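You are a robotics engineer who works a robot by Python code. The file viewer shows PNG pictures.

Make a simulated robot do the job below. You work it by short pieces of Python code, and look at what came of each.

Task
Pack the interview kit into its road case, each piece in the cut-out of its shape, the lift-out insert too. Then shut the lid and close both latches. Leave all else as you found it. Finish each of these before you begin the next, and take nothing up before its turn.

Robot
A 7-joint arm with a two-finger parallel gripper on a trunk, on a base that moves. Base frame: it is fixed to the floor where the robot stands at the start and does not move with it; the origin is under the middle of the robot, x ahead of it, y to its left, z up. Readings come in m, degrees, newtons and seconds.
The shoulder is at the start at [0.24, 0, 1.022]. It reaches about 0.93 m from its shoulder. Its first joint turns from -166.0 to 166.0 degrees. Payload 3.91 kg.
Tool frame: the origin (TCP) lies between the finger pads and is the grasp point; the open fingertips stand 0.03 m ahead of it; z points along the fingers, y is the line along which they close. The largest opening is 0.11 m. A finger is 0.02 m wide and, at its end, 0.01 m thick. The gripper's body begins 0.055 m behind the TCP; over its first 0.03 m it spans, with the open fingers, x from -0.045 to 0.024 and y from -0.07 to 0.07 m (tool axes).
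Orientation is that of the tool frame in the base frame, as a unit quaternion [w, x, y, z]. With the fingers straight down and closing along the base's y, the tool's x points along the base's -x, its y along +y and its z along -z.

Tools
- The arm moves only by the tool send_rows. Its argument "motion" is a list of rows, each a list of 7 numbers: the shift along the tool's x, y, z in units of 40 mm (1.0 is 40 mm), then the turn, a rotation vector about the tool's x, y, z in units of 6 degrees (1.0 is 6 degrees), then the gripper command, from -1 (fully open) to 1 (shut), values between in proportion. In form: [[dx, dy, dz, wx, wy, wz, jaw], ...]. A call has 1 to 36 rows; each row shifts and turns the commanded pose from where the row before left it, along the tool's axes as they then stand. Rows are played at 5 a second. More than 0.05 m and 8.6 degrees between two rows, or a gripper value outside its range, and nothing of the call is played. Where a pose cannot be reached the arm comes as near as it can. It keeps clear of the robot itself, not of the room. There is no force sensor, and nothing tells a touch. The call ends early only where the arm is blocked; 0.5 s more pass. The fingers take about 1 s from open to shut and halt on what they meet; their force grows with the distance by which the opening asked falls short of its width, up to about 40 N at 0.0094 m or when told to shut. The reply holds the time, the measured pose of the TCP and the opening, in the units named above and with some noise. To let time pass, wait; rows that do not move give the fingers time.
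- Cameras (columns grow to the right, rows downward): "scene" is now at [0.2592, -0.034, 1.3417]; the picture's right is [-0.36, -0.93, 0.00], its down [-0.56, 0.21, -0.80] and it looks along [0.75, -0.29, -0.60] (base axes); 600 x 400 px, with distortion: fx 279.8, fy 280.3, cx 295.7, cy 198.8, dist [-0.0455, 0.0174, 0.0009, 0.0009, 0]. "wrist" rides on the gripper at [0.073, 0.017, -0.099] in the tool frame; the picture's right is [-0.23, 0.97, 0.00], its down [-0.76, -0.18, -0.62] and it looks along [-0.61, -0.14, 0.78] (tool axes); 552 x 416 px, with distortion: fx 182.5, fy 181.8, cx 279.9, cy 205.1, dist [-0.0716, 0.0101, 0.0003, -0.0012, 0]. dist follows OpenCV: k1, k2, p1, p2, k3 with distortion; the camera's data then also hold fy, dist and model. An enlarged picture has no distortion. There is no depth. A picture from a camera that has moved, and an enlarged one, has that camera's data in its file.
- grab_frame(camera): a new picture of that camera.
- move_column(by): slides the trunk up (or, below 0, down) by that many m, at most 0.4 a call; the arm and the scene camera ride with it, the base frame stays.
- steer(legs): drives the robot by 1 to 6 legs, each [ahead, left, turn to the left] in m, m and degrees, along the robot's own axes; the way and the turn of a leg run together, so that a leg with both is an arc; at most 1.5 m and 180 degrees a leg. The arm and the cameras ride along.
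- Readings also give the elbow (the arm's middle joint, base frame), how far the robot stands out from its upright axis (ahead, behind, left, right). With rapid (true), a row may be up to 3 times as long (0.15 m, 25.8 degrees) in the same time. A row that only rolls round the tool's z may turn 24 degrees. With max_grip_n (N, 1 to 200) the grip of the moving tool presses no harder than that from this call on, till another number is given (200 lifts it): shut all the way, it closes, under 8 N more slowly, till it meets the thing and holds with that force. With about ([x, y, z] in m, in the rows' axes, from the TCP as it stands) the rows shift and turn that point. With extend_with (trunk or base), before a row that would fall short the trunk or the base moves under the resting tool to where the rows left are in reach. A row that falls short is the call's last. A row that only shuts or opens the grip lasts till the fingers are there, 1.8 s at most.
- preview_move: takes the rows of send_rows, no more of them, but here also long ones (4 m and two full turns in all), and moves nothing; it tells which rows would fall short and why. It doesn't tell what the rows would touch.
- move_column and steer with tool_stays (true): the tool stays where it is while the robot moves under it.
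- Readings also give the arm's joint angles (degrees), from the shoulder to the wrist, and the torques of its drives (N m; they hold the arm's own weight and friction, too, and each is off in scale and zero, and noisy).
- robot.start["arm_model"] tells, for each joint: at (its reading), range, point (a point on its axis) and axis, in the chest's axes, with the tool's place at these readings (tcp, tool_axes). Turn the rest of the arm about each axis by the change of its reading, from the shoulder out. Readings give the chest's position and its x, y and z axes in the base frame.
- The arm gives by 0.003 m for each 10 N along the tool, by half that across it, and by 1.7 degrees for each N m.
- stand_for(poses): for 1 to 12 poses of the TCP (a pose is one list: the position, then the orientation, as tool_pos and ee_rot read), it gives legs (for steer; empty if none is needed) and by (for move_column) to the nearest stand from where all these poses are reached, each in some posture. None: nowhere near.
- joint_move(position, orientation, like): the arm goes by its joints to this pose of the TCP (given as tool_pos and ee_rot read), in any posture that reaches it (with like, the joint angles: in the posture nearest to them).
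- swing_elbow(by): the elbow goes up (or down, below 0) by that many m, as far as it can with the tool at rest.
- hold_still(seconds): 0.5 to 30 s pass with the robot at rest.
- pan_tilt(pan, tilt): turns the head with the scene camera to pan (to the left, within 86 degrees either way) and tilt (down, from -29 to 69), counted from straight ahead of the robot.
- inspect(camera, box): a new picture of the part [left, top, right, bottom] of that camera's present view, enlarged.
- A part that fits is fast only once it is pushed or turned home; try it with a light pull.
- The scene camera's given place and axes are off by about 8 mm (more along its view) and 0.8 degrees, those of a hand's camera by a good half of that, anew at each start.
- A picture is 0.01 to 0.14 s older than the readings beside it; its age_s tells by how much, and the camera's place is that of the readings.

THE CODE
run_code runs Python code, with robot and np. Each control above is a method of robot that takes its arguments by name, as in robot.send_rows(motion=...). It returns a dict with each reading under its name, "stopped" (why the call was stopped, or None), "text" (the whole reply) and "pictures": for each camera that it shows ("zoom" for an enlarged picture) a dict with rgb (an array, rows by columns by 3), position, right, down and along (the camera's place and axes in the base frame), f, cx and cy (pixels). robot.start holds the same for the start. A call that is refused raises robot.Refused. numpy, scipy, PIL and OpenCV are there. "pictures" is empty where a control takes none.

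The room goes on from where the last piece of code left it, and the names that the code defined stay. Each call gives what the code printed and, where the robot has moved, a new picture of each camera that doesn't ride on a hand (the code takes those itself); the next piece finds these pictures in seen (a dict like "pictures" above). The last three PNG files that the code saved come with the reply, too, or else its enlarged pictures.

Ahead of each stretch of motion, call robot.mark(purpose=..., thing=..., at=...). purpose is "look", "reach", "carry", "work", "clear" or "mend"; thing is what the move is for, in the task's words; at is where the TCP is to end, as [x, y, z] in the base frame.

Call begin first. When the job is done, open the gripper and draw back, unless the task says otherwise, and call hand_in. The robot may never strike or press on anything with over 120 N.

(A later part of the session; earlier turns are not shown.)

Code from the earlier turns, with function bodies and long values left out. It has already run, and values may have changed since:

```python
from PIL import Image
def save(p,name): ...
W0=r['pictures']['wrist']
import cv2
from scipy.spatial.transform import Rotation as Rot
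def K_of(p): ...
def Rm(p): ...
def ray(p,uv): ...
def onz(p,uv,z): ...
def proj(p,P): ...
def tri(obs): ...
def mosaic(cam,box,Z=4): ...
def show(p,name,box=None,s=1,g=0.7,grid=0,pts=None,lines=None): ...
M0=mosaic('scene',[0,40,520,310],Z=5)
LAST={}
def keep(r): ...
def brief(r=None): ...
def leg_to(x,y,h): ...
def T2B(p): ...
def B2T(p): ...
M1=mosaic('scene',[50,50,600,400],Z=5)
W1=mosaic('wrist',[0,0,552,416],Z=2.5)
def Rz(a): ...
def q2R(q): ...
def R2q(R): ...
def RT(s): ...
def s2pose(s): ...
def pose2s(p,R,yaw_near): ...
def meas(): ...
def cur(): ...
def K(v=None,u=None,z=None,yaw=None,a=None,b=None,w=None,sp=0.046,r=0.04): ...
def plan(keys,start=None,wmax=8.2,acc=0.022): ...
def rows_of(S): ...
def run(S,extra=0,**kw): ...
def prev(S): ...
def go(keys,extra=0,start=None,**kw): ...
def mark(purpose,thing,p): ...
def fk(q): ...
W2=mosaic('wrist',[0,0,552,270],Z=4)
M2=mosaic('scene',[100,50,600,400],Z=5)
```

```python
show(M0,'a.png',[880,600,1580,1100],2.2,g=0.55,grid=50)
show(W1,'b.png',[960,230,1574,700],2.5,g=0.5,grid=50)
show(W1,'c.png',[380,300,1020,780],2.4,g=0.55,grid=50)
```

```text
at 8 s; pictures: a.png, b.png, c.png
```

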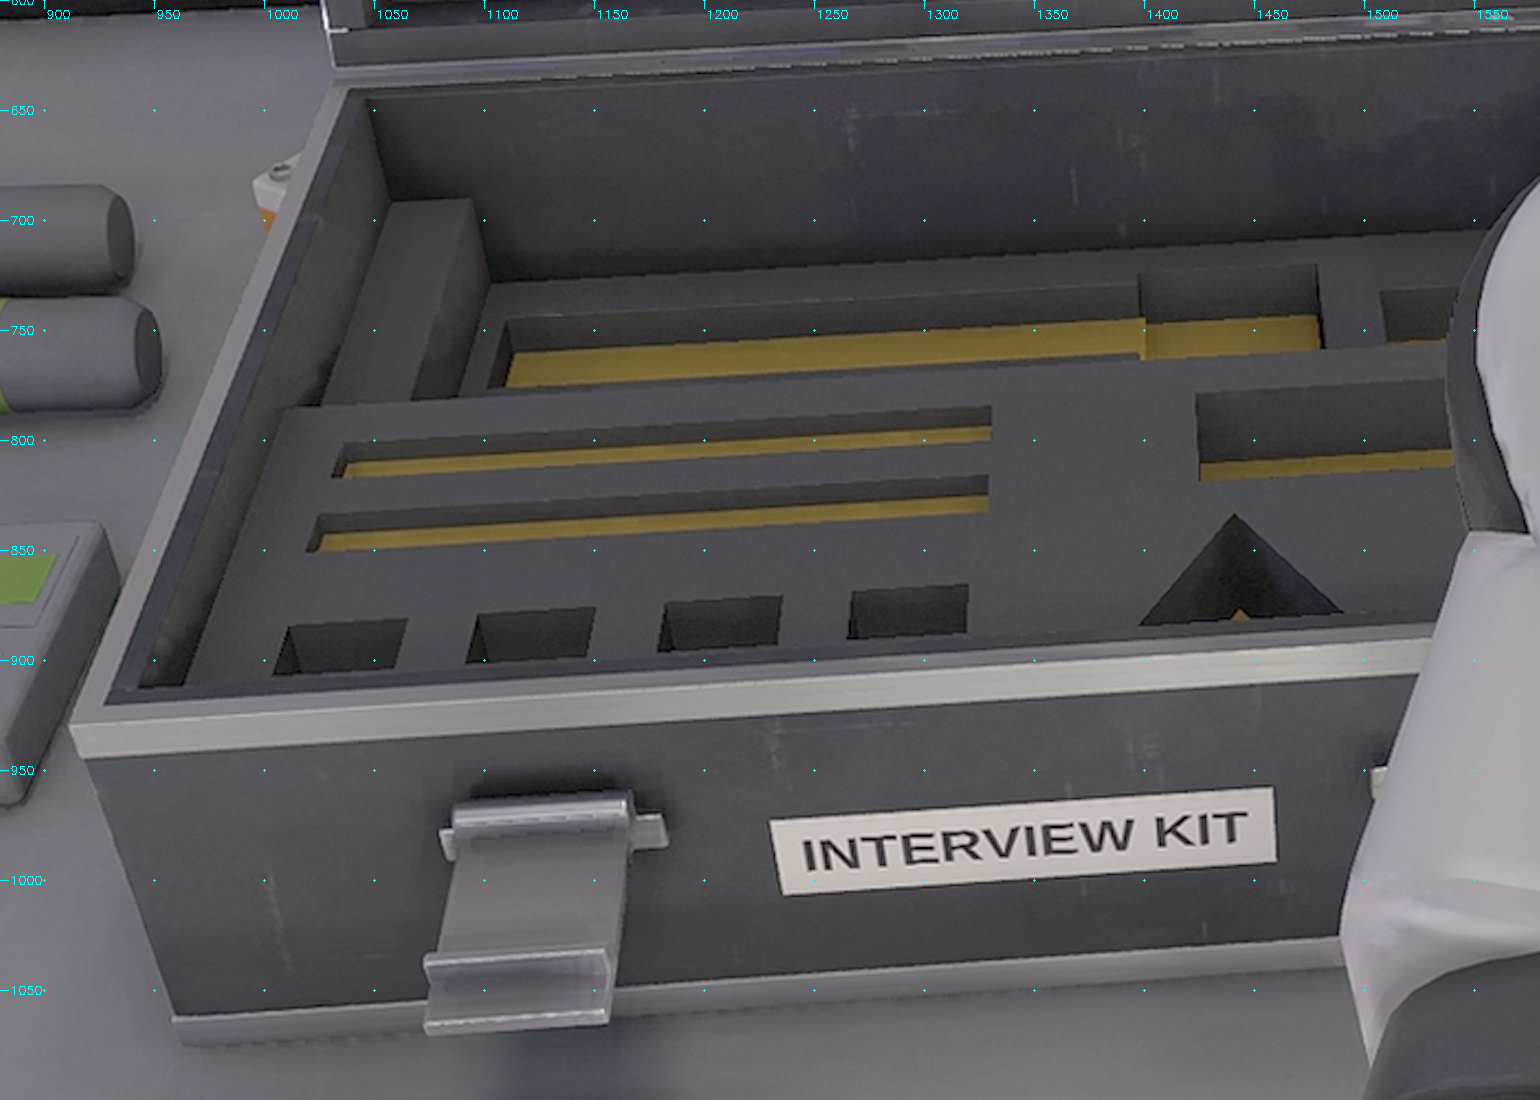

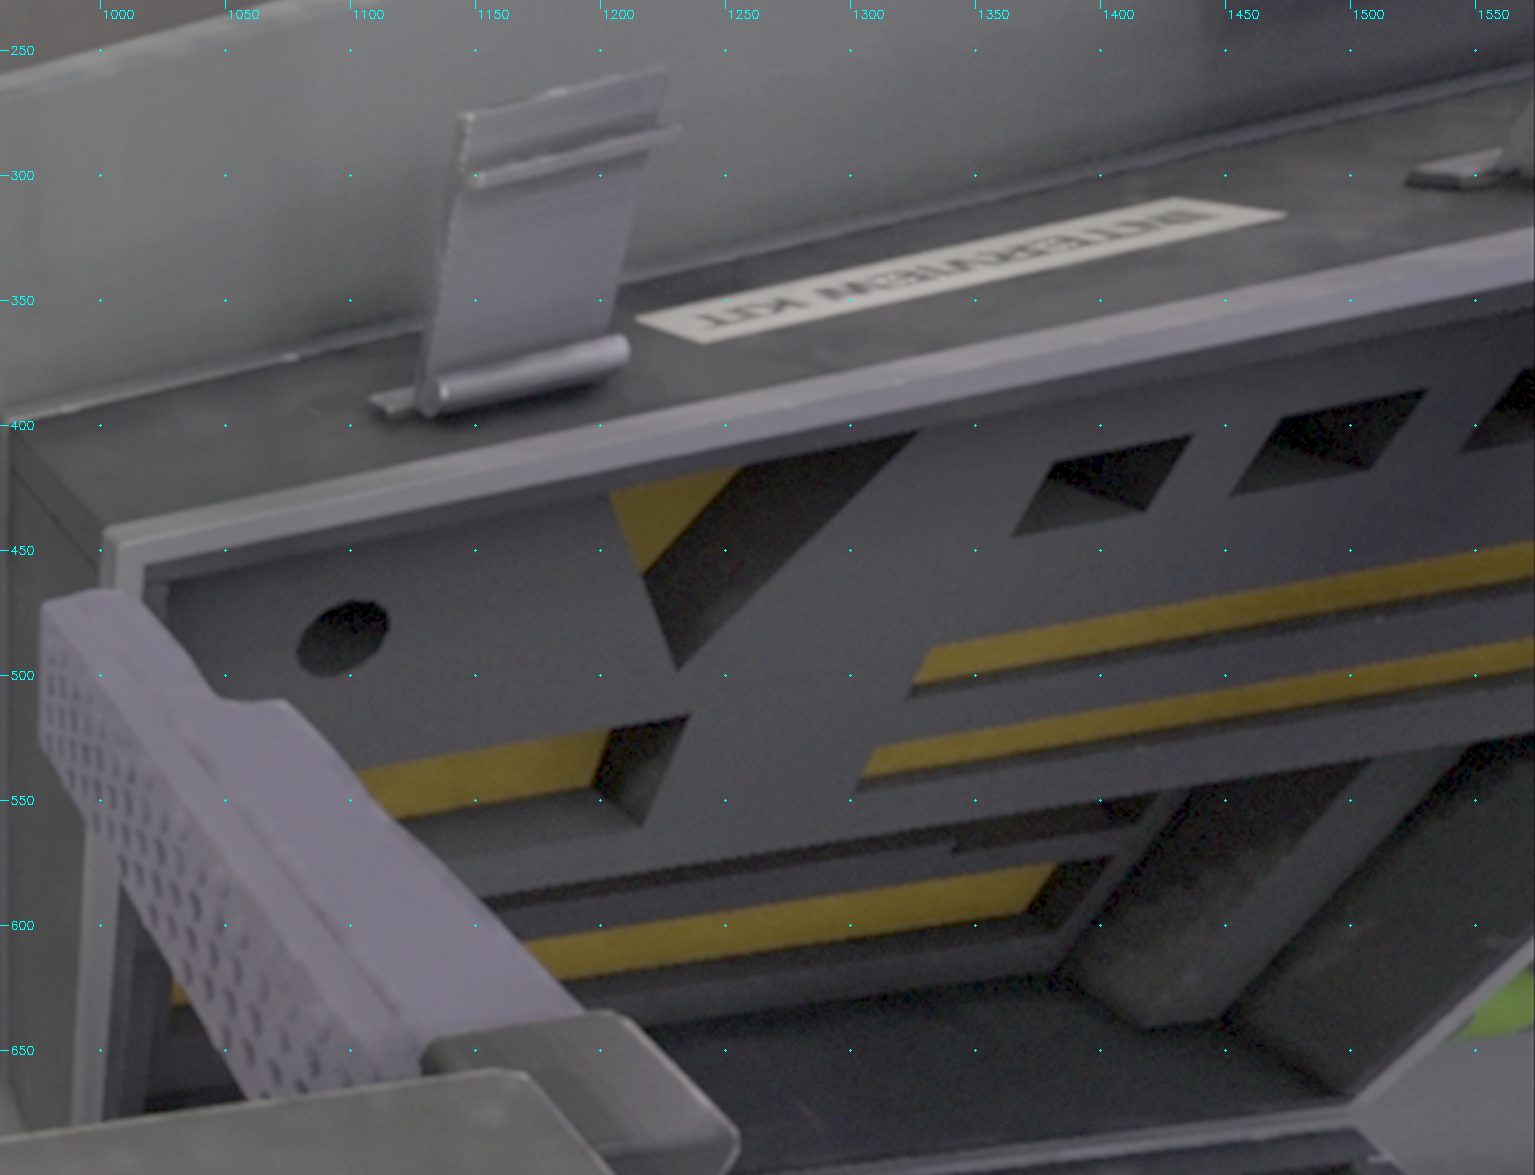

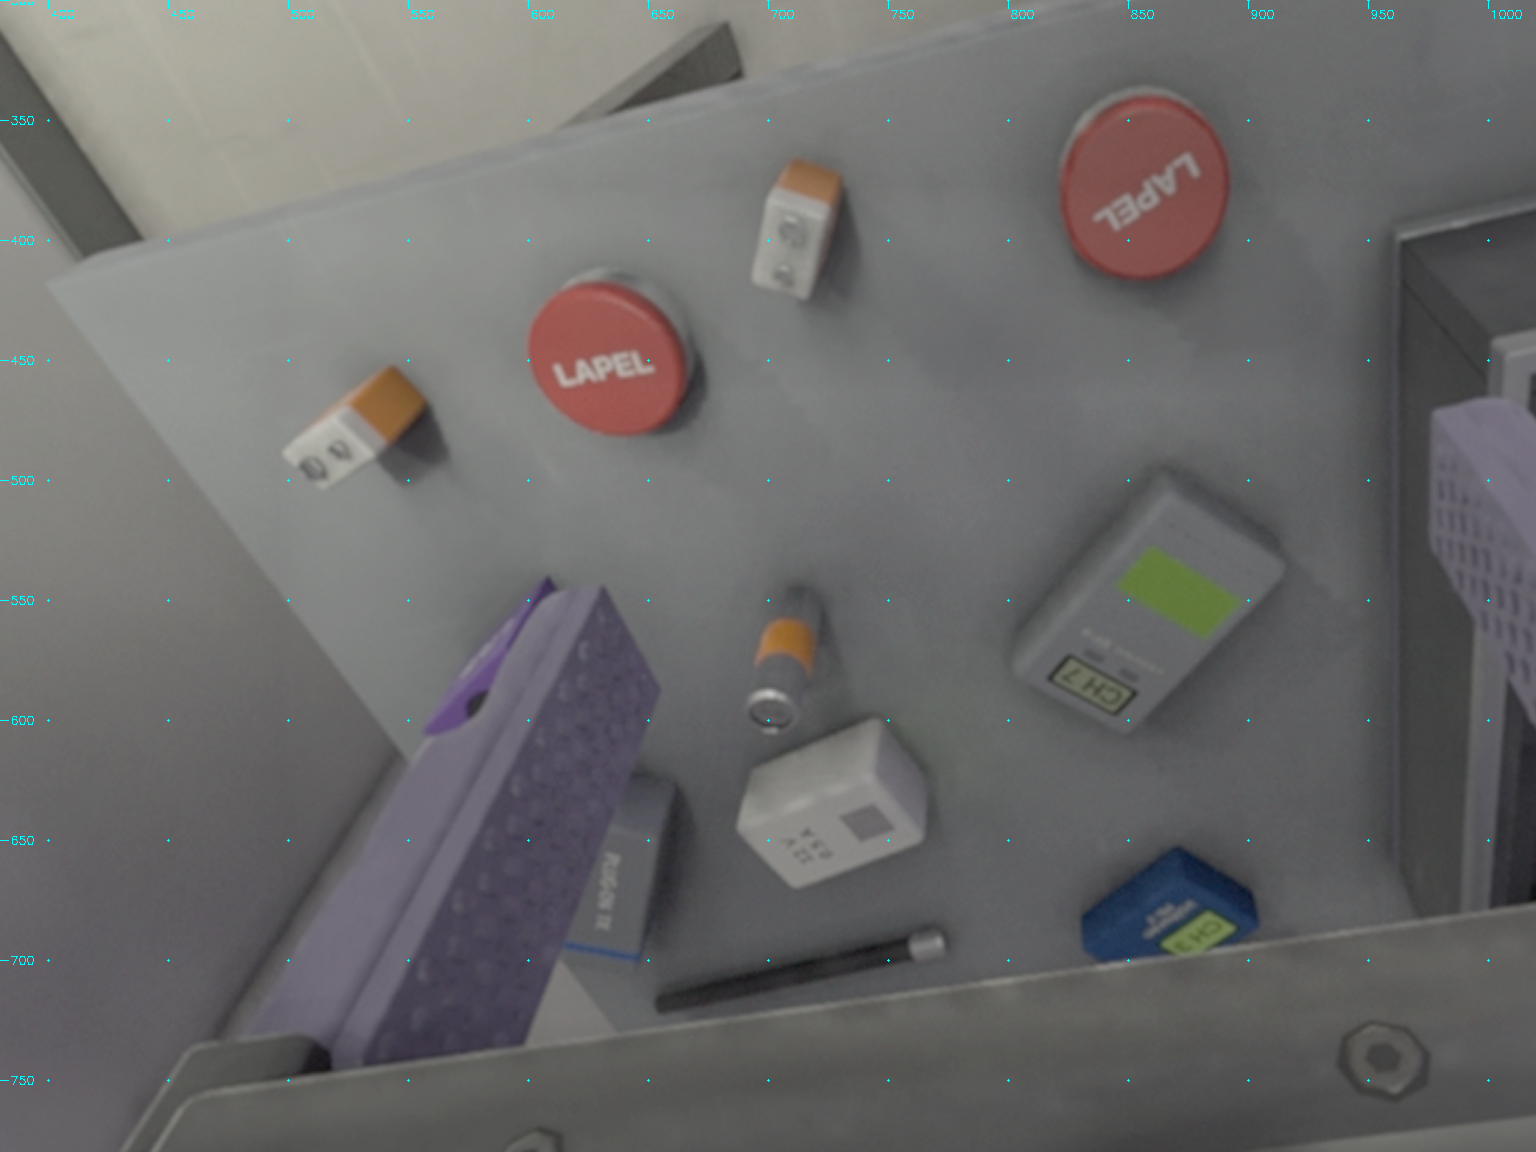

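```python
from scipy.optimize import least_squares
VIEWS={'M0':M0,'M1':M1,'M2':M2,'W1':W1,'W2':W2}
OBS=[]
def add(view,org,s,d,sig=1.0):
    for k,q in d.items(): OBS.append((view,k,np.array(org)+np.array(q)/s,sig))
def quad(n,BL,BR,FR,FL): return {n+k:v for k,v in zip(('BL','BR','FR','FL'),(BL,BR,FR,FL)) if v is not None}
add('M2',(860,740),2,{**quad('F_ant1',(199,662),(951,606),(967,669),(203,728)),**quad('F_ant2',(206,793),(984,733),(1001,801),(211,864)),
 **quad('F_bat1',(228,998),(368,988),(376,1081),(233,1093)),**quad('F_bat2',(447,981),(585,969),(599,1063),(456,1075)),**quad('F_bat3',(665,963),(803,953),(821,1045),(678,1057)),**quad('F_bat4',(882,947),(1018,935),(1041,1027),(900,1039)),
 'F_triA':(1298,809),'triAf':(1278,887),'F_plugBL':(1187,586),'F_plugFL':(1239,749),'L_mBBL':(228,296),'L_mBFL':(238,418),'L_mBhBR':(1144,214),'L_mBhFR':(1196,369),'L_mBhFL':(982,385),'L_mBnF':(978,366),'L_mBhBL':(938,228),
 'L_mAhBL':(246,458),'L_mAhBR':(464,443),'L_mABR':(1215,409),'mABRf':(1202,437),'mAhBLf':(250,497),'ledgeL':(192,169),'L_psuBL':(1230,262),'R_FL':(103,1234),'R_BL':(66,68),'labTL':(834,1275),'labBL':(820,1312)})
add('M2',(1380,740),1.7,{'F_plugBR':(511,470),'F_plugFR':(570,605),'plugBRf':(481,513),'F_round':(612,776),'F_stepR':(650,403),'R_FR':(981,901),'gDL':(900,555),'gDR':(1058,649),'gFR':(1033,703),'gFL':(872,606),'labTR':(318,1042),'labBR':(293,1072)})
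add('W2',(680,0),2,{'R_FR':(99,93),'F_round':(660,809),'F_triFR':(1089,770),'F_triFL':(1502,971),'F_triA':(1164,1255),'triAf':(1166,1207),'F_plugFR':(565,1111),'F_plugBR':(538,1342),'F_plugFL':(1176,1354),'plugBRf':(581,1302),'F_stepR':(258,1341)})
add('W2',(1350,500),2,{**quad('F_bat4',(377,339),(235,276),(297,163),(444,231)),**quad('F_bat3',(589,433),(457,375),(527,270),(663,332)),**quad('F_bat2',(786,519),(664,466),(741,369),(865,426)),**quad('F_bat1',(969,600),(856,549),(937,460),(1052,514)),
 **quad('F_ant2',(799,778),(92,500),(131,427),(857,722)),**quad('F_ant1',None,(17,637),(51,574),None),'R_FL':(1402,456),'L_mAhBR':(199,915),'L_mAhBL':(373,969),'mAhBLf':(353,928),'L_mBBL':(277,1084),'L_mBFL':(348,1002)})
add('W2',(700,520),2,{'F_plugBL':(1061,507),'L_psuBR':(511,685),'L_mABR':(811,626),'mABRf':(822,603),'L_mBhFR':(805,672),'L_mBhFL':(1018,739),'L_mBnF':(1013,756),'L_mBhBL':(962,876),'R_BR':(149,919)})
add('W2',(0,0),0.6,{'gDR':(313,196),'gDL':(381,281),'gFL':(405,262),'gFR':(338,178)},2.5)
add('M0',(880,600),2.2,{**quad('F_ant1',(344,444),(992,406),(992,440),(330,478)),**quad('F_ant2',(319,516),(989,475),(989,512),(305,552)),**quad('F_bat1',(288,625),(408,618),(393,668),(273,676)),**quad('F_bat2',(478,614),(596,607),(588,657),(466,664)),
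 **quad('F_bat3',(664,602),(783,595),(779,646),(657,652)),**quad('F_bat4',(850,591),(969,584),(967,633),(846,640)),'F_triA':(1234,513),'triAf':(1240,608),'F_plugBL':(1196,394),'F_plugFL':(1199,481),'L_mBBL':(508,320),'L_mBhBR':(1317,264),'L_mBhBL':(1138,274),'L_psuBL':(1380,291),'ledgeL':(472,199),'R_FL':(105,705),'R_BL':(349,88),'labTL':(769,821),'labTR':(1273,787),'labBR':(1277,861),'labBL':(783,895)})
add('W1',(960,230),2.5,{'F_round':(343,638),'F_triA':(680,671),'triAf':(643,573),'F_plugFL':(692,712),'F_plugBL':(644,828),**quad('F_bat4',(1145,511),(1011,538),(1052,464),(1196,433)),**quad('F_bat3',(1368,470),(1228,497),(1283,417),(1429,388)),
 'F_ant2FR':(932,647),'F_ant2BR':(904,701),'F_ant1FR':(875,746),'F_ant1BR':(852,793),'R_FR':(143,565),'labTR':(703,343),'labBR':(634,318),'labBL':(1178,197),'labTL':(1288,215)})
add('W1',(380,300),2.4,{'gDL':(1207,639),'gDR':(1116,584),'gFR':(1154,547),'gFL':(1243,600),'T_FR':(48,285),'b2term':(791,232),'b3term':(313,467),'xlr':(772,708)})
add('M0',(0,0),1,{'T_FR':(2560,1073),'b2term':(2090,1005),'b3term':(2375,939),'T_BL':(596,624),'gold':(864,954)},1.5)
add('M1',(0,0),1,{'b2term':(2656,1436),'xlr':(2577,1068),'T_BL':(508,619),'gold':(1005,1247)},1.5)
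CAL={'scene':np.zeros(6),'wrist':np.zeros(6)}
def corr(p,c=None,d=None):
    c=CAL[p['cam']] if c is None else c
    if d is not None: c=c+d
    R=Rm(p); q=dict(p); q['position']=np.array(p['position'])+R@c[:3]
    R2=R@Rot.from_rotvec(c[3:6],degrees=True).as_matrix(); q['right'],q['down'],q['along']=R2.T; return q
def fproj(p,X):
    c=(X-p['position'])@np.array([p['right'],p['down'],p['along']]).T
    return c[...,:2]/c[...,2:]*p['f']+[p['cx'],p['cy']]
EXTRA=[]   # (view, point in base frame, uv, sigma)
def BA(verbose=True):
    global PT,DV,ZP
    vn=list(VIEWS); names=sorted({o[1] for o in OBS}); cnt={n:sum(o[1]==n for o in OBS) for n in names}
    names=[n for n in names if cnt[n]>1 or n[:2] in('F_','L_','R_','T_')]
    planes=['F_','L_','R_','T_'];z0=[0.855,0.805,0.873,0.77]
    X0=[]
    for n in names:
        ob=[(corr(VIEWS[o[0]]),o[2]) for o in OBS if o[1]==n]
        X0.append(onz(*ob[0],z0[planes.index(n[:2])]) if n[:2] in planes else tri(ob)[0])
    byv={v:[(names.index(o[1]),o[2],o[3]) for o in OBS if o[0]==v and o[1] in names] for v in vn}
    byv={v:(np.array([a[0] for a in l],int),np.array([a[1] for a in l]).reshape(-1,2),np.array([a[2] for a in l])) for v,l in byv.items()}
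    pl=np.array([planes.index(n[:2]) if n[:2] in planes else -1 for n in names])
    nv=len(vn)
    def un(x): return x[:6],x[6:12],x[12:16],x[16:16+6*nv].reshape(nv,6),x[16+6*nv:].reshape(-1,3)
    def res(x,det=False):
        cs,cw,zp,dv,X=un(x); out=[cs/[.006,.006,.010,.6,.6,.6],cw/[.0035,.0035,.006,.35,.35,.35],(dv/[.0004,.0004,.0004,.05,.05,.05]).ravel(),(X[pl>=0,2]-zp[pl[pl>=0]])/0.0001];D={}
        for i,v in enumerate(vn):
            p=corr(VIEWS[v],cs if VIEWS[v]['cam']=='scene' else cw,dv[i]); idx,uv,sg=byv[v]
            e=fproj(p,X[idx])-uv; D[v]=e; out.append((e/sg[:,None]/0.7).ravel())
            for (vv,P,q,s) in EXTRA:
                if vv==v: out.append((fproj(p,P)-q)/s)
        return D if det else np.concatenate(out)
    x0=np.r_[CAL['scene'],CAL['wrist'],z0,np.zeros(6*nv),np.ravel(X0)]
    sol=least_squares(res,x0,loss='soft_l1',f_scale=2,x_scale='jac')
    cs,cw,zp,dv,X=un(sol.x); CAL['scene'],CAL['wrist']=cs,cw; PT={n:B2T(X[i]) for i,n in enumerate(names)};DV=dict(zip(vn,dv));ZP=zp
    sd=np.sqrt(np.diag(np.linalg.inv(sol.jac.T@sol.jac)))
    if verbose:
        print('scene',cs,'\n  sd',sd[:6],'\nwrist',cw,'\n  sd',sd[6:12],'\nplanes',zp,sd[12:16])
        for v,e in res(sol.x,True).items():
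            if len(e): 
                m=np.linalg.norm(e,axis=1); print(v,'rms',np.sqrt((m**2).mean()).round(2),[(names[byv[v][0][j]],m[j].round(1)) for j in np.where(m>2)[0]],dv[vn.index(v)])
BA()
for n,p in PT.items(): print(n,p)
```

```text
scene [ 0.0088 -0.0027  0.0032  0.3809 -0.508   0.2108] 
  sd [0.0015 0.0031 0.0029 0.0993 0.1111 0.0987] 
wrist [-0.0006 -0.0022 -0.0032 -0.343  -0.4745 -0.0807] 
  sd [0.0016 0.0025 0.003  0.0997 0.0964 0.1118] 
planes [0.8657 0.8162 0.8857 0.7809] [0.0033 0.0033 0.0033 0.0035]
M0 rms 0.5 [] [ 0.0001  0.      0.     -0.005  -0.0001 -0.0019]
M1 rms 0.56 [] [ 0.      0.      0.     -0.0103  0.0151 -0.0129]
M2 rms 0.53 [] [-0.0001 -0.     -0.      0.0181 -0.0184  0.0164]
W1 rms 3.31 [('triAf', np.float64(17.9))] [ 0.     -0.0004  0.0003 -0.0007 -0.0152 -0.0426]
W2 rms 2.18 [('triAf', np.float64(14.3)), ('gFL', np.float64(5.0)), ('gFR', np.float64(2.3))] [-0.      0.0003 -0.0003 -0.0056  0.007   0.0405]
F_ant1BL [0.9581 0.2574 0.8657]
F_ant1BR [0.9573 0.0846 0.8657]
F_ant1FL [0.9418 0.2577 0.8657]
F_ant1FR [0.9416 0.0846 0.8657]
F_ant2BL [0.9261 0.2576 0.8656]
F_ant2BR [0.9254 0.0849 0.8657]
F_ant2FL [0.91   0.2578 0.8657]
F_ant2FR [0.9095 0.0849 0.8657]
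F_bat1BL [0.88   0.2562 0.8657]
F_bat1BR [0.8796 0.227  0.8657]
F_bat1FL [0.8603 0.2561 0.8657]
F_bat1FR [0.8602 0.2272 0.8657]
F_bat2BL [0.8797 0.2101 0.8657]
F_bat2BR [0.8797 0.1811 0.8657]
F_bat2FL [0.8601 0.2101 0.8657]
F_bat2FR [0.86   0.181  0.8657]
F_bat3BL [0.8797 0.164  0.8657]
F_bat3BR [0.8794 0.1349 0.8657]
F_bat3FL [0.86   0.1641 0.8656]
F_bat3FR [0.8598 0.1349 0.8657]
F_bat4BL [0.8793 0.1179 0.8657]
F_bat4BR [0.8792 0.0889 0.8657]
F_bat4FL [0.8598 0.1181 0.8657]
F_bat4FR [0.8598 0.0889 0.8657]
F_plugBL [0.9576 0.0295 0.8657]
F_plugBR [ 0.957  -0.0776  0.8657]
F_plugFL [0.917  0.0296 0.8657]
F_plugFR [ 0.9167 -0.0773  0.8657]
F_round [ 0.8708 -0.0689  0.8657]
F_stepR [ 0.975  -0.1244  0.8657]
F_triA [0.9019 0.0214 0.8657]
F_triFL [0.8439 0.055  0.8657]
F_triFR [ 0.8437 -0.0121  0.8657]
L_mABR [ 1.0346 -0.012   0.8162]
L_mAhBL [1.0417 0.2423 0.8163]
L_mAhBR [1.0417 0.1854 0.8163]
L_mBBL [1.0935 0.2431 0.8162]
L_mBFL [1.0548 0.2433 0.8162]
L_mBhBL [1.099  0.0463 0.8162]
L_mBhBR [ 1.0991 -0.0113  0.8162]
L_mBhFL [1.0477 0.0465 0.8162]
L_mBhFR [ 1.0477 -0.0105  0.8163]
L_mBnF [1.0535 0.0466 0.8163]
L_psuBL [ 1.081  -0.0301  0.8162]
L_psuBR [ 1.0797 -0.0791  0.8162]
R_BL [1.1201 0.2817 0.8857]
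R_BR [ 1.1193 -0.131   0.8857]
R_FL [0.8283 0.2827 0.8857]
R_FR [ 0.8265 -0.1298  0.8857]
T_BL [1.3876 0.7222 0.7809]
T_FR [ 0.7371 -0.5719  0.7809]
b2term [ 0.7663 -0.3116  0.8282]
b3term [ 0.7997 -0.4872  0.8299]
gDL [ 0.9507 -0.2128  0.8076]
gDR [ 0.9186 -0.243   0.807 ]
gFL [ 0.9358 -0.1975  0.807 ]
gFR [ 0.9037 -0.2268  0.8081]
gold [0.9148 0.3638 0.794 ]
labBL [0.821  0.1368 0.8189]
labBR [0.8208 0.016  0.8191]
labTL [0.8214 0.1369 0.8426]
labTR [0.821  0.0164 0.8427]
ledgeL [1.1129 0.2508 0.8488]
mABRf [ 1.034  -0.0112  0.8046]
mAhBLf [1.0416 0.2416 0.7979]
plugBRf [ 0.9574 -0.0777  0.842 ]
triAf [0.8959 0.021  0.8401]
xlr [ 0.9157 -0.3704  0.848 ]
at 8 s; pictures: none, as the robot has not moved
```

```python
OBS=[o for o in OBS if o[1]!='triAf' and not(o[0]=='W2' and o[1][0]=='g')]
BA()
WPOS=np.array([0.073,0.017,-0.099])
def toolpose_from(rd): return np.array(rd['tool_pos']),q2R(rd['ee_rot'])
TP={'W2':toolpose_from(LAST)};TP['M2']=TP['W2']
# wrist camera nominal pose in the tool frame
p,R=TP['W2']; print(R.T@(W2['position']-p),R.T@Rm(W2))
def fingers(w):
    L=[]
    for s in(1,-1):
        y0=s*w/2;y1=s*(w/2+0.01)
        L+=[[(.01,y0,-.03),(.01,y0,.03),(-.01,y0,.03),(-.01,y0,-.03)],[(.01,y0,.03),(.01,y1,.03),(-.01,y1,.03),(-.01,y0,.03)],[(.01,y1,.03),(.01,y1,.015)],[(-.01,y1,.03),(-.01,y1,.015)]]
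    return [np.array(l) for l in L]
c=corr(W2,d=DV['W2']); ls=[fproj(c,l@R.T+p) for l in fingers(0.0902)]
show(W2,'a.png',[800,800,1200,1220],3,g=0.6,lines=ls,grid=50);show(W2,'b.png',[1450,700,1850,1120],3,g=0.6,lines=ls,grid=50)
c=corr(M2,d=DV['M2']); ls=[fproj(c,l@R.T+p) for l in fingers(0.0902)]
show(M2,'c.png',[1400,850,1700,1120],4,g=0.7,lines=ls,grid=50)
```

```text
scene [ 0.0088 -0.0027  0.0027  0.3802 -0.4918  0.2295] 
  sd [0.0016 0.0031 0.003  0.1    0.1155 0.0988] 
wrist [-0.0007 -0.0024 -0.0038 -0.3448 -0.4801 -0.0684] 
  sd [0.0016 0.0025 0.003  0.1014 0.0965 0.1127] 
planes [0.866  0.8167 0.886  0.7811] [0.0034 0.0034 0.0034 0.0035]
M0 rms 0.47 [] [ 0.0001  0.      0.     -0.0043 -0.0036  0.    ]
M1 rms 0.54 [] [ 0.     -0.      0.     -0.0081  0.0135 -0.0097]
M2 rms 0.5 [] [-0.0001 -0.     -0.      0.015  -0.0131  0.0113]
W1 rms 0.57 [] [ 0.     -0.0004  0.0003  0.0034 -0.0236 -0.0431]
W2 rms 0.46 [] [-0.      0.0003 -0.0003 -0.0097  0.0151  0.0413]
[ 0.0719  0.0156 -0.0978] [[-0.2281 -0.7622 -0.6058]
 [ 0.9736 -0.1783 -0.1423]
 [ 0.0004 -0.6223  0.7828]]
at 8 s; pictures: a.png, b.png, c.png
```

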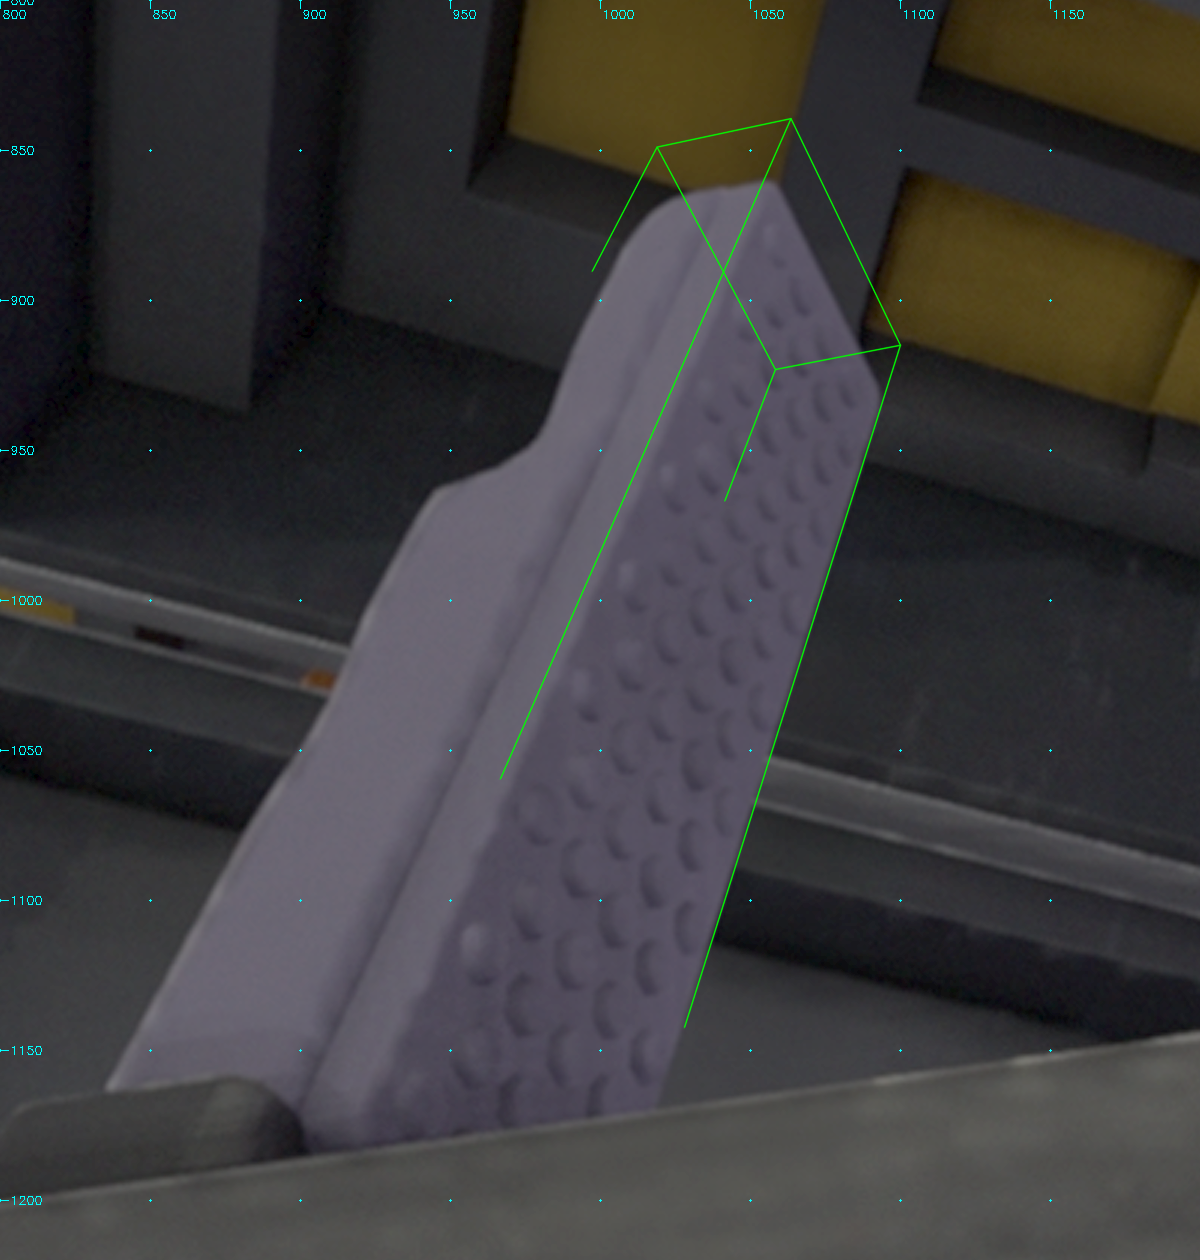

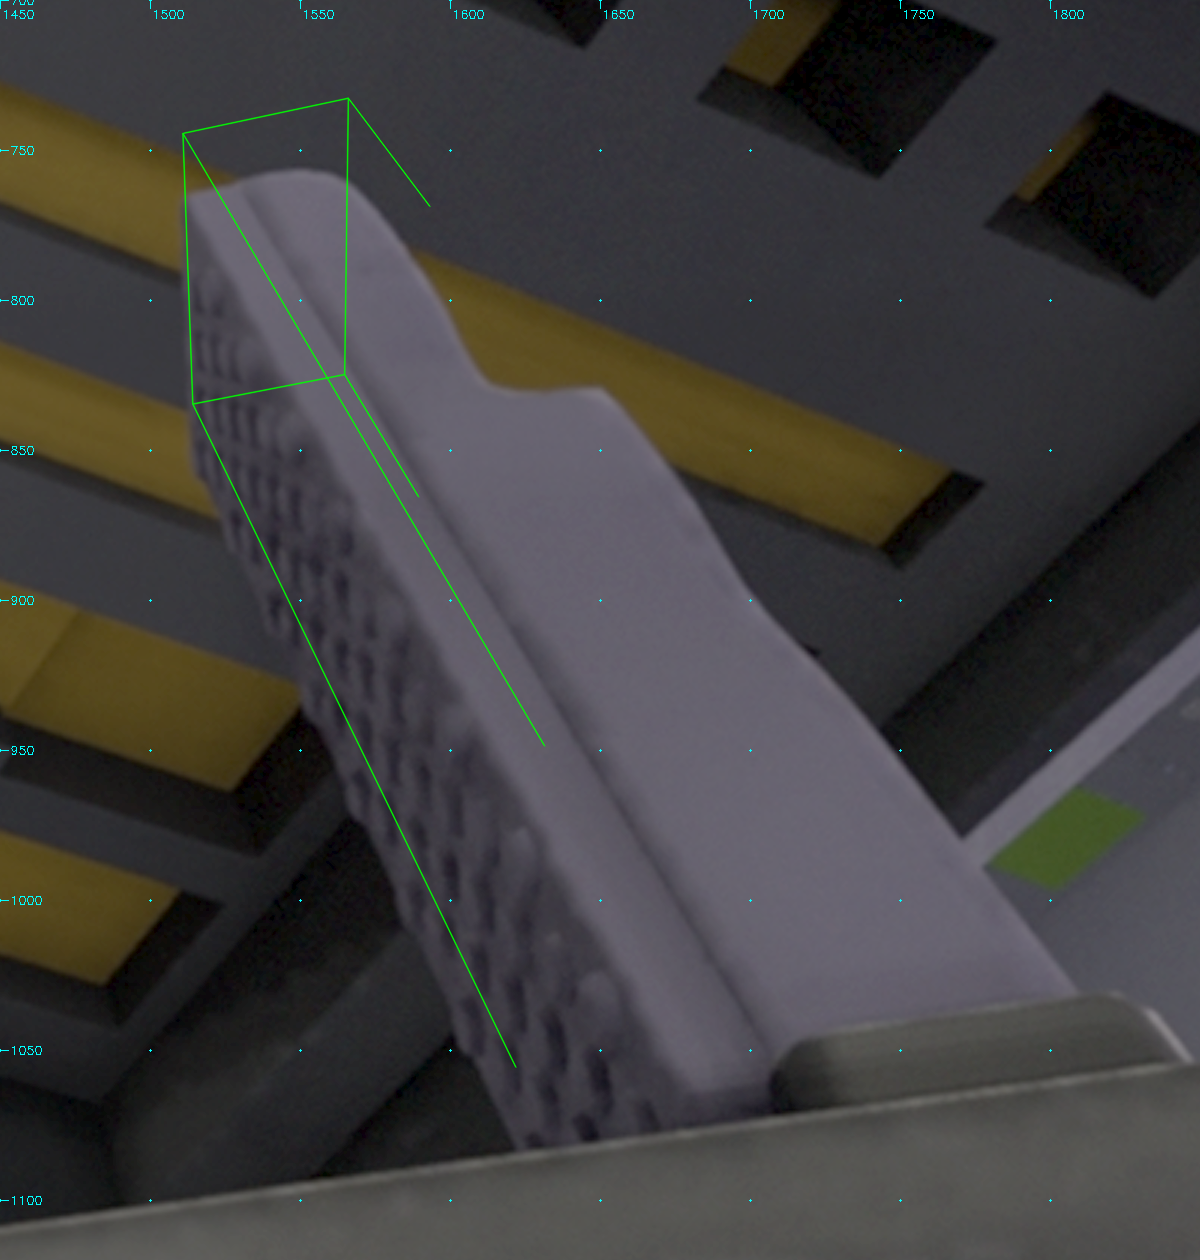

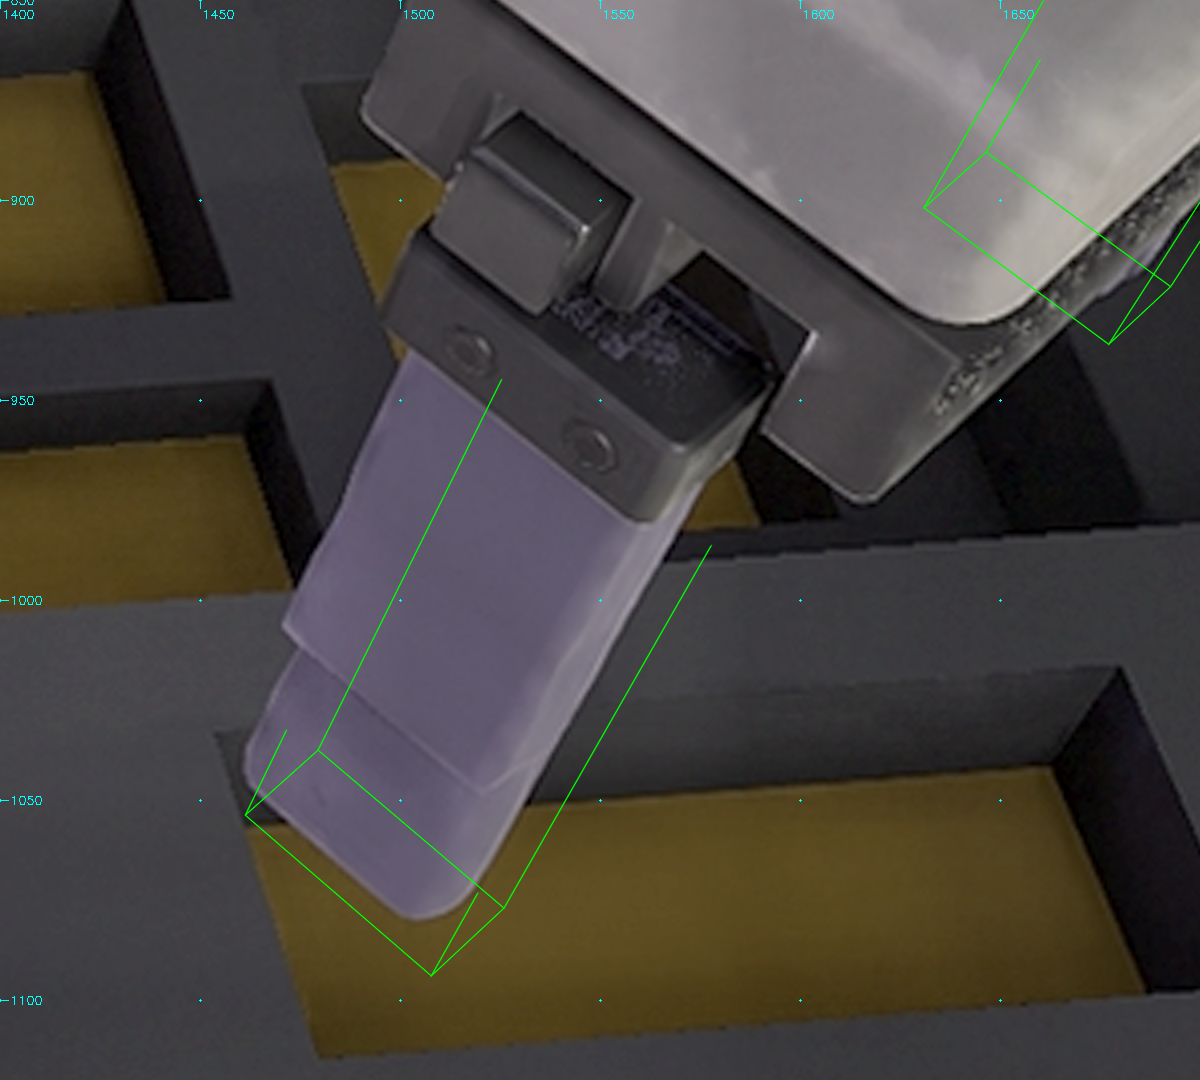

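```python
for W,ps,q in((W0,[[0.3688,-0.5212,0.929]],[0,0,1,0]),(W1,[[0.6716,-0.4436,1.0489],[0.6716,-0.4431,1.0484]],[0,0.131,0.991,0.001])):
    R=q2R(q); print(R.T@(W['position']-np.mean(ps,0)),'\n',R.T@Rm(W))
p,R=TP['W2']; print(LAST['ee_rot'],LAST['tool_pos'])
W=robot.grab_frame(camera='wrist')['pictures']['wrist']; print(W['position'],W2['position'],W['age_s'])
q=LAST['joint angles']; t,Rt,_,_=fk(q); C=np.array(LAST['chest axes']).T; print(np.array(LAST['chest position'])+C@t)
```

```text
[ 0.0737  0.0167 -0.0987] 
 [[-0.2283 -0.7619 -0.6061]
 [ 0.9736 -0.1773 -0.144 ]
 [ 0.0023 -0.6229  0.7823]]
[ 0.0719  0.0175 -0.0988] 
 [[-0.2311 -0.7611 -0.606 ]
 [ 0.9729 -0.1797 -0.1453]
 [ 0.0016 -0.6232  0.7821]]
[0.001, -0.169, 0.986, -0.002] [0.8775, -0.2088, 1.0288]
[ 0.8043 -0.2177  1.1264] [ 0.8043 -0.2177  1.1264] 0.071
[ 0.8798 -0.2091  1.0304]
at 8 s; pictures: none, as the robot has not moved
```

```python
MR=Rot.from_matrix([q2R([0,0,1,0]).T@Rm(W0),q2R([0,0.131,0.991,0.001]).T@Rm(W1),TP['W2'][1].T@Rm(W2)]).mean().as_matrix(); MP=np.array([0.0728,0.0168,-0.0987])
def tool_of(W):
    R=Rm(W)@MR.T; return np.array(W['position'])-R@MP,R
p,R=tool_of(W2); w=0.0902
EXTRA=[('W2',p+R@np.array(a),np.array(b),1.5) for a,b in [((.01,-w/2,.03),(1057,860)),((-.01,-w/2,.03),(1094.7,931)),((.01,w/2,.03),(1510,764.3)),((-.01,w/2,.03),(1514.3,855.7))]]
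BA()
c=corr(M2,d=DV['M2']); ls=[fproj(c,l@R.T+p) for l in fingers(0.0902)]
show(M2,'c.png',[1400,850,1700,1120],3,g=0.7,lines=ls,grid=50)
def onT(V,uv,z):
    p=corr(VIEWS[V],d=DV.get(V)) if isinstance(V,str) else corr(V); return B2T(onz(p,uv,z))
print(PT['F_bat1BL'],PT['L_mABR'],PT['L_mAhBL'])
show(M1,'a.png',[500,720,1160,1000],2.3,g=0.6,grid=50)
print(pose2s(p,R,35))
```

```text
scene [ 0.0102  0.0015  0.0064  0.3809 -0.5552  0.1998] 
  sd [0.001  0.0011 0.001  0.0991 0.0906 0.0719] 
wrist [-0.0008 -0.0063 -0.0002 -0.3776 -0.4501 -0.0986] 
  sd [0.0004 0.0005 0.0006 0.0991 0.0746 0.0785] 
planes [0.8614 0.8121 0.8814 0.7769] [0.0006 0.0008 0.0007 0.0016]
M0 rms 0.47 [] [ 0.      0.0001 -0.0001 -0.0079 -0.0094  0.0018]
M1 rms 0.54 [] [ 0.0001 -0.      0.     -0.0092  0.0188 -0.0127]
M2 rms 0.5 [] [-0.0001 -0.      0.      0.0199 -0.0128  0.0123]
W1 rms 0.57 [] [ 0.     -0.0003  0.0005 -0.0052 -0.0293 -0.036 ]
W2 rms 0.46 [] [-0.      0.0002 -0.0005 -0.0016  0.0208  0.0336]
[0.8784 0.2551 0.8615] [ 1.0329 -0.0124  0.8121] [1.0399 0.2414 0.8121]
[ 0.9028  0.0298  1.0278 34.8142 -0.1181 -0.1424]
at 8 s; pictures: c.png, a.png
```

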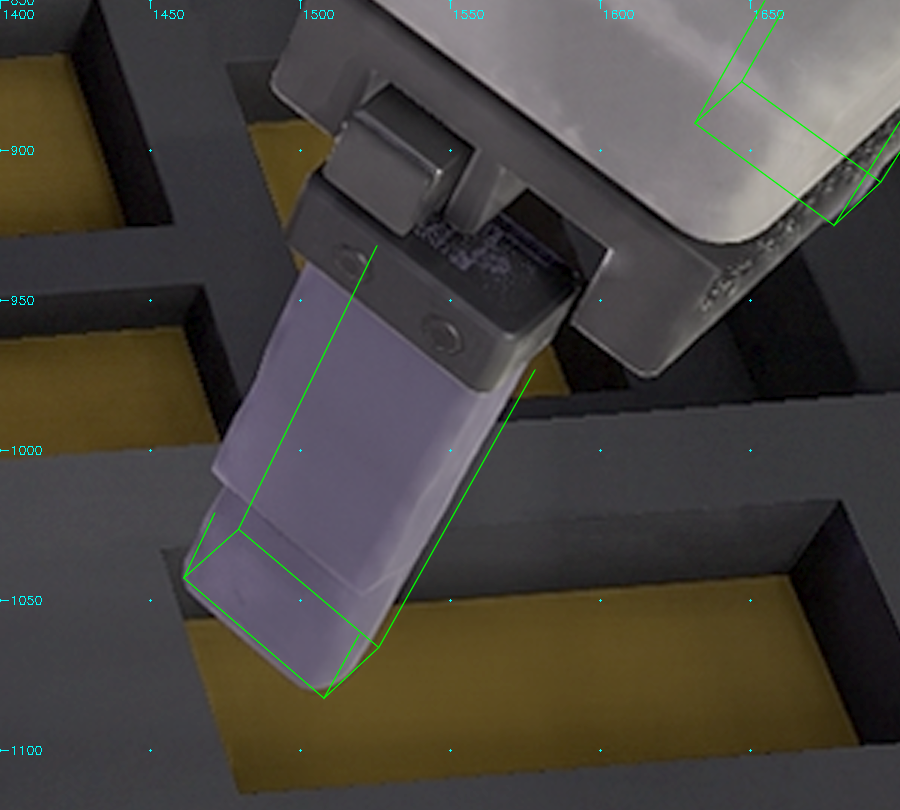

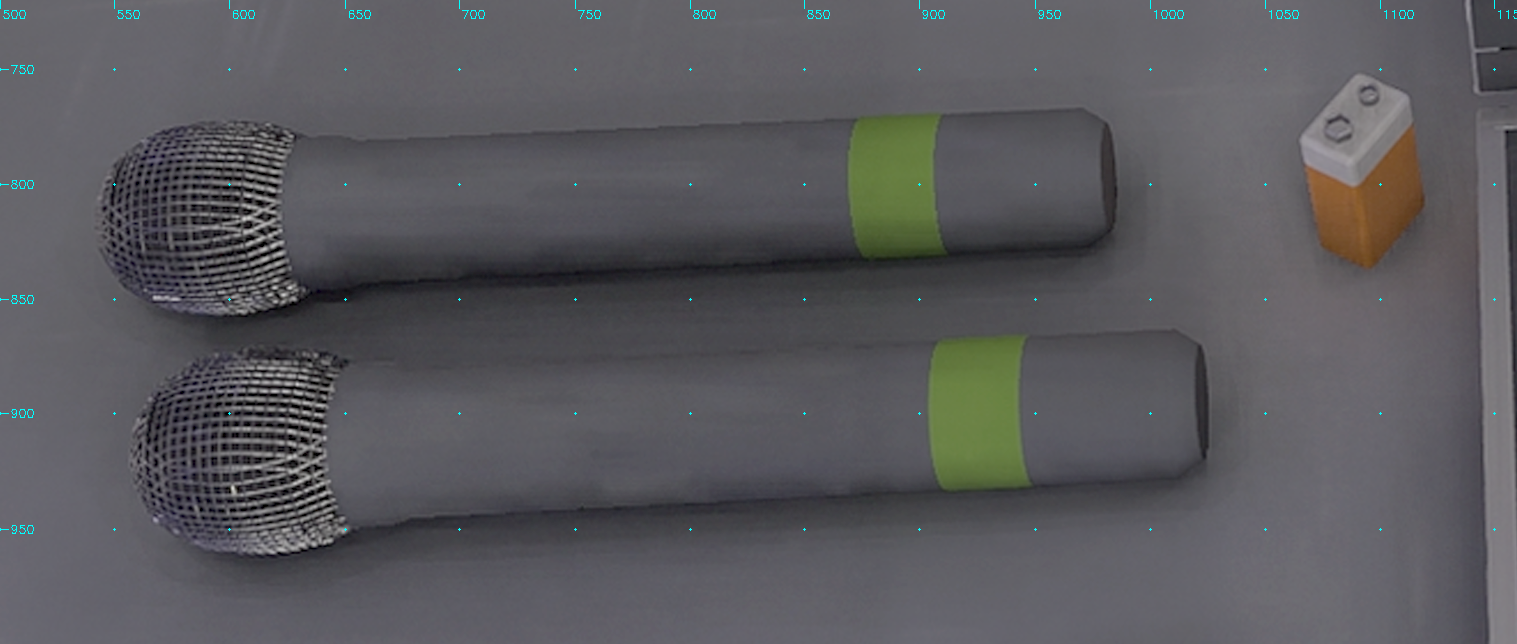

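```python
def crops(items,name,half=50,s=4,g=0.55,ncol=4):
    ims=[]
    for it in items:
        V,(x,y)=it[0],it[1]; x,y=int(x),int(y); p=VIEWS[V] if isinstance(V,str) else V
        show(p,'tmp_.jpg',[x-half,y-half,x+half,y+half],s,g=g,grid=20); im=np.array(Image.open('tmp_.jpg')); cv2.putText(im,f"{V if isinstance(V,str) else ''} org {x-half},{y-half}",(60,im.shape[0]-8),0,0.5,(255,255,0),1); ims.append(im)
    while len(ims)%ncol: ims.append(np.zeros_like(ims[0]))
    Image.fromarray(np.vstack([np.hstack(ims[i:i+ncol]) for i in range(0,len(ims),ncol)])).save(name)
show(M0,'a.png',[930,150,1700,660],1.8,g=0.55,grid=50)
show(M1,'b.png',[1040,40,2160,800],1.35,g=0.55,grid=50)
zt=0.777
o=np.array([500,720]);s=2.3
for n,pts in {'A':[((130,455),.0245),((1203,402),.018),((225,348),.024),((262,556),.024),((1020,336),.0185),((1030,487),.0185),((450,362),.022),((450,517),.022)],'B':[((97,222),.0245),((1110,177),.018),((215,121),.024),((228,317),.024),((940,114),.0185),((946,254),.0185),((420,139),.022),((420,283),.022)]}.items():
    print(n); print(np.array([onT('M1',o+np.array(q)/s,zt+h) for q,h in pts]))
```

```text
A
[[1.1132 0.6129 0.8015]
 [1.111  0.3601 0.795 ]
 [1.1437 0.5978 0.801 ]
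 [1.082  0.5755 0.801 ]
 [1.1345 0.4056 0.7955]
 [1.0896 0.4001 0.7955]
 [1.1361 0.543  0.799 ]
 [1.0905 0.5347 0.799 ]]
B
[[1.1863 0.6389 0.8015]
 [1.1839 0.3862 0.795 ]
 [1.2181 0.6171 0.801 ]
 [1.1533 0.5992 0.801 ]
 [1.2087 0.4315 0.7955]
 [1.1619 0.426  0.7955]
 [1.209  0.5638 0.799 ]
 [1.1614 0.5549 0.799 ]]
at 8 s; pictures: a.png, b.png
```

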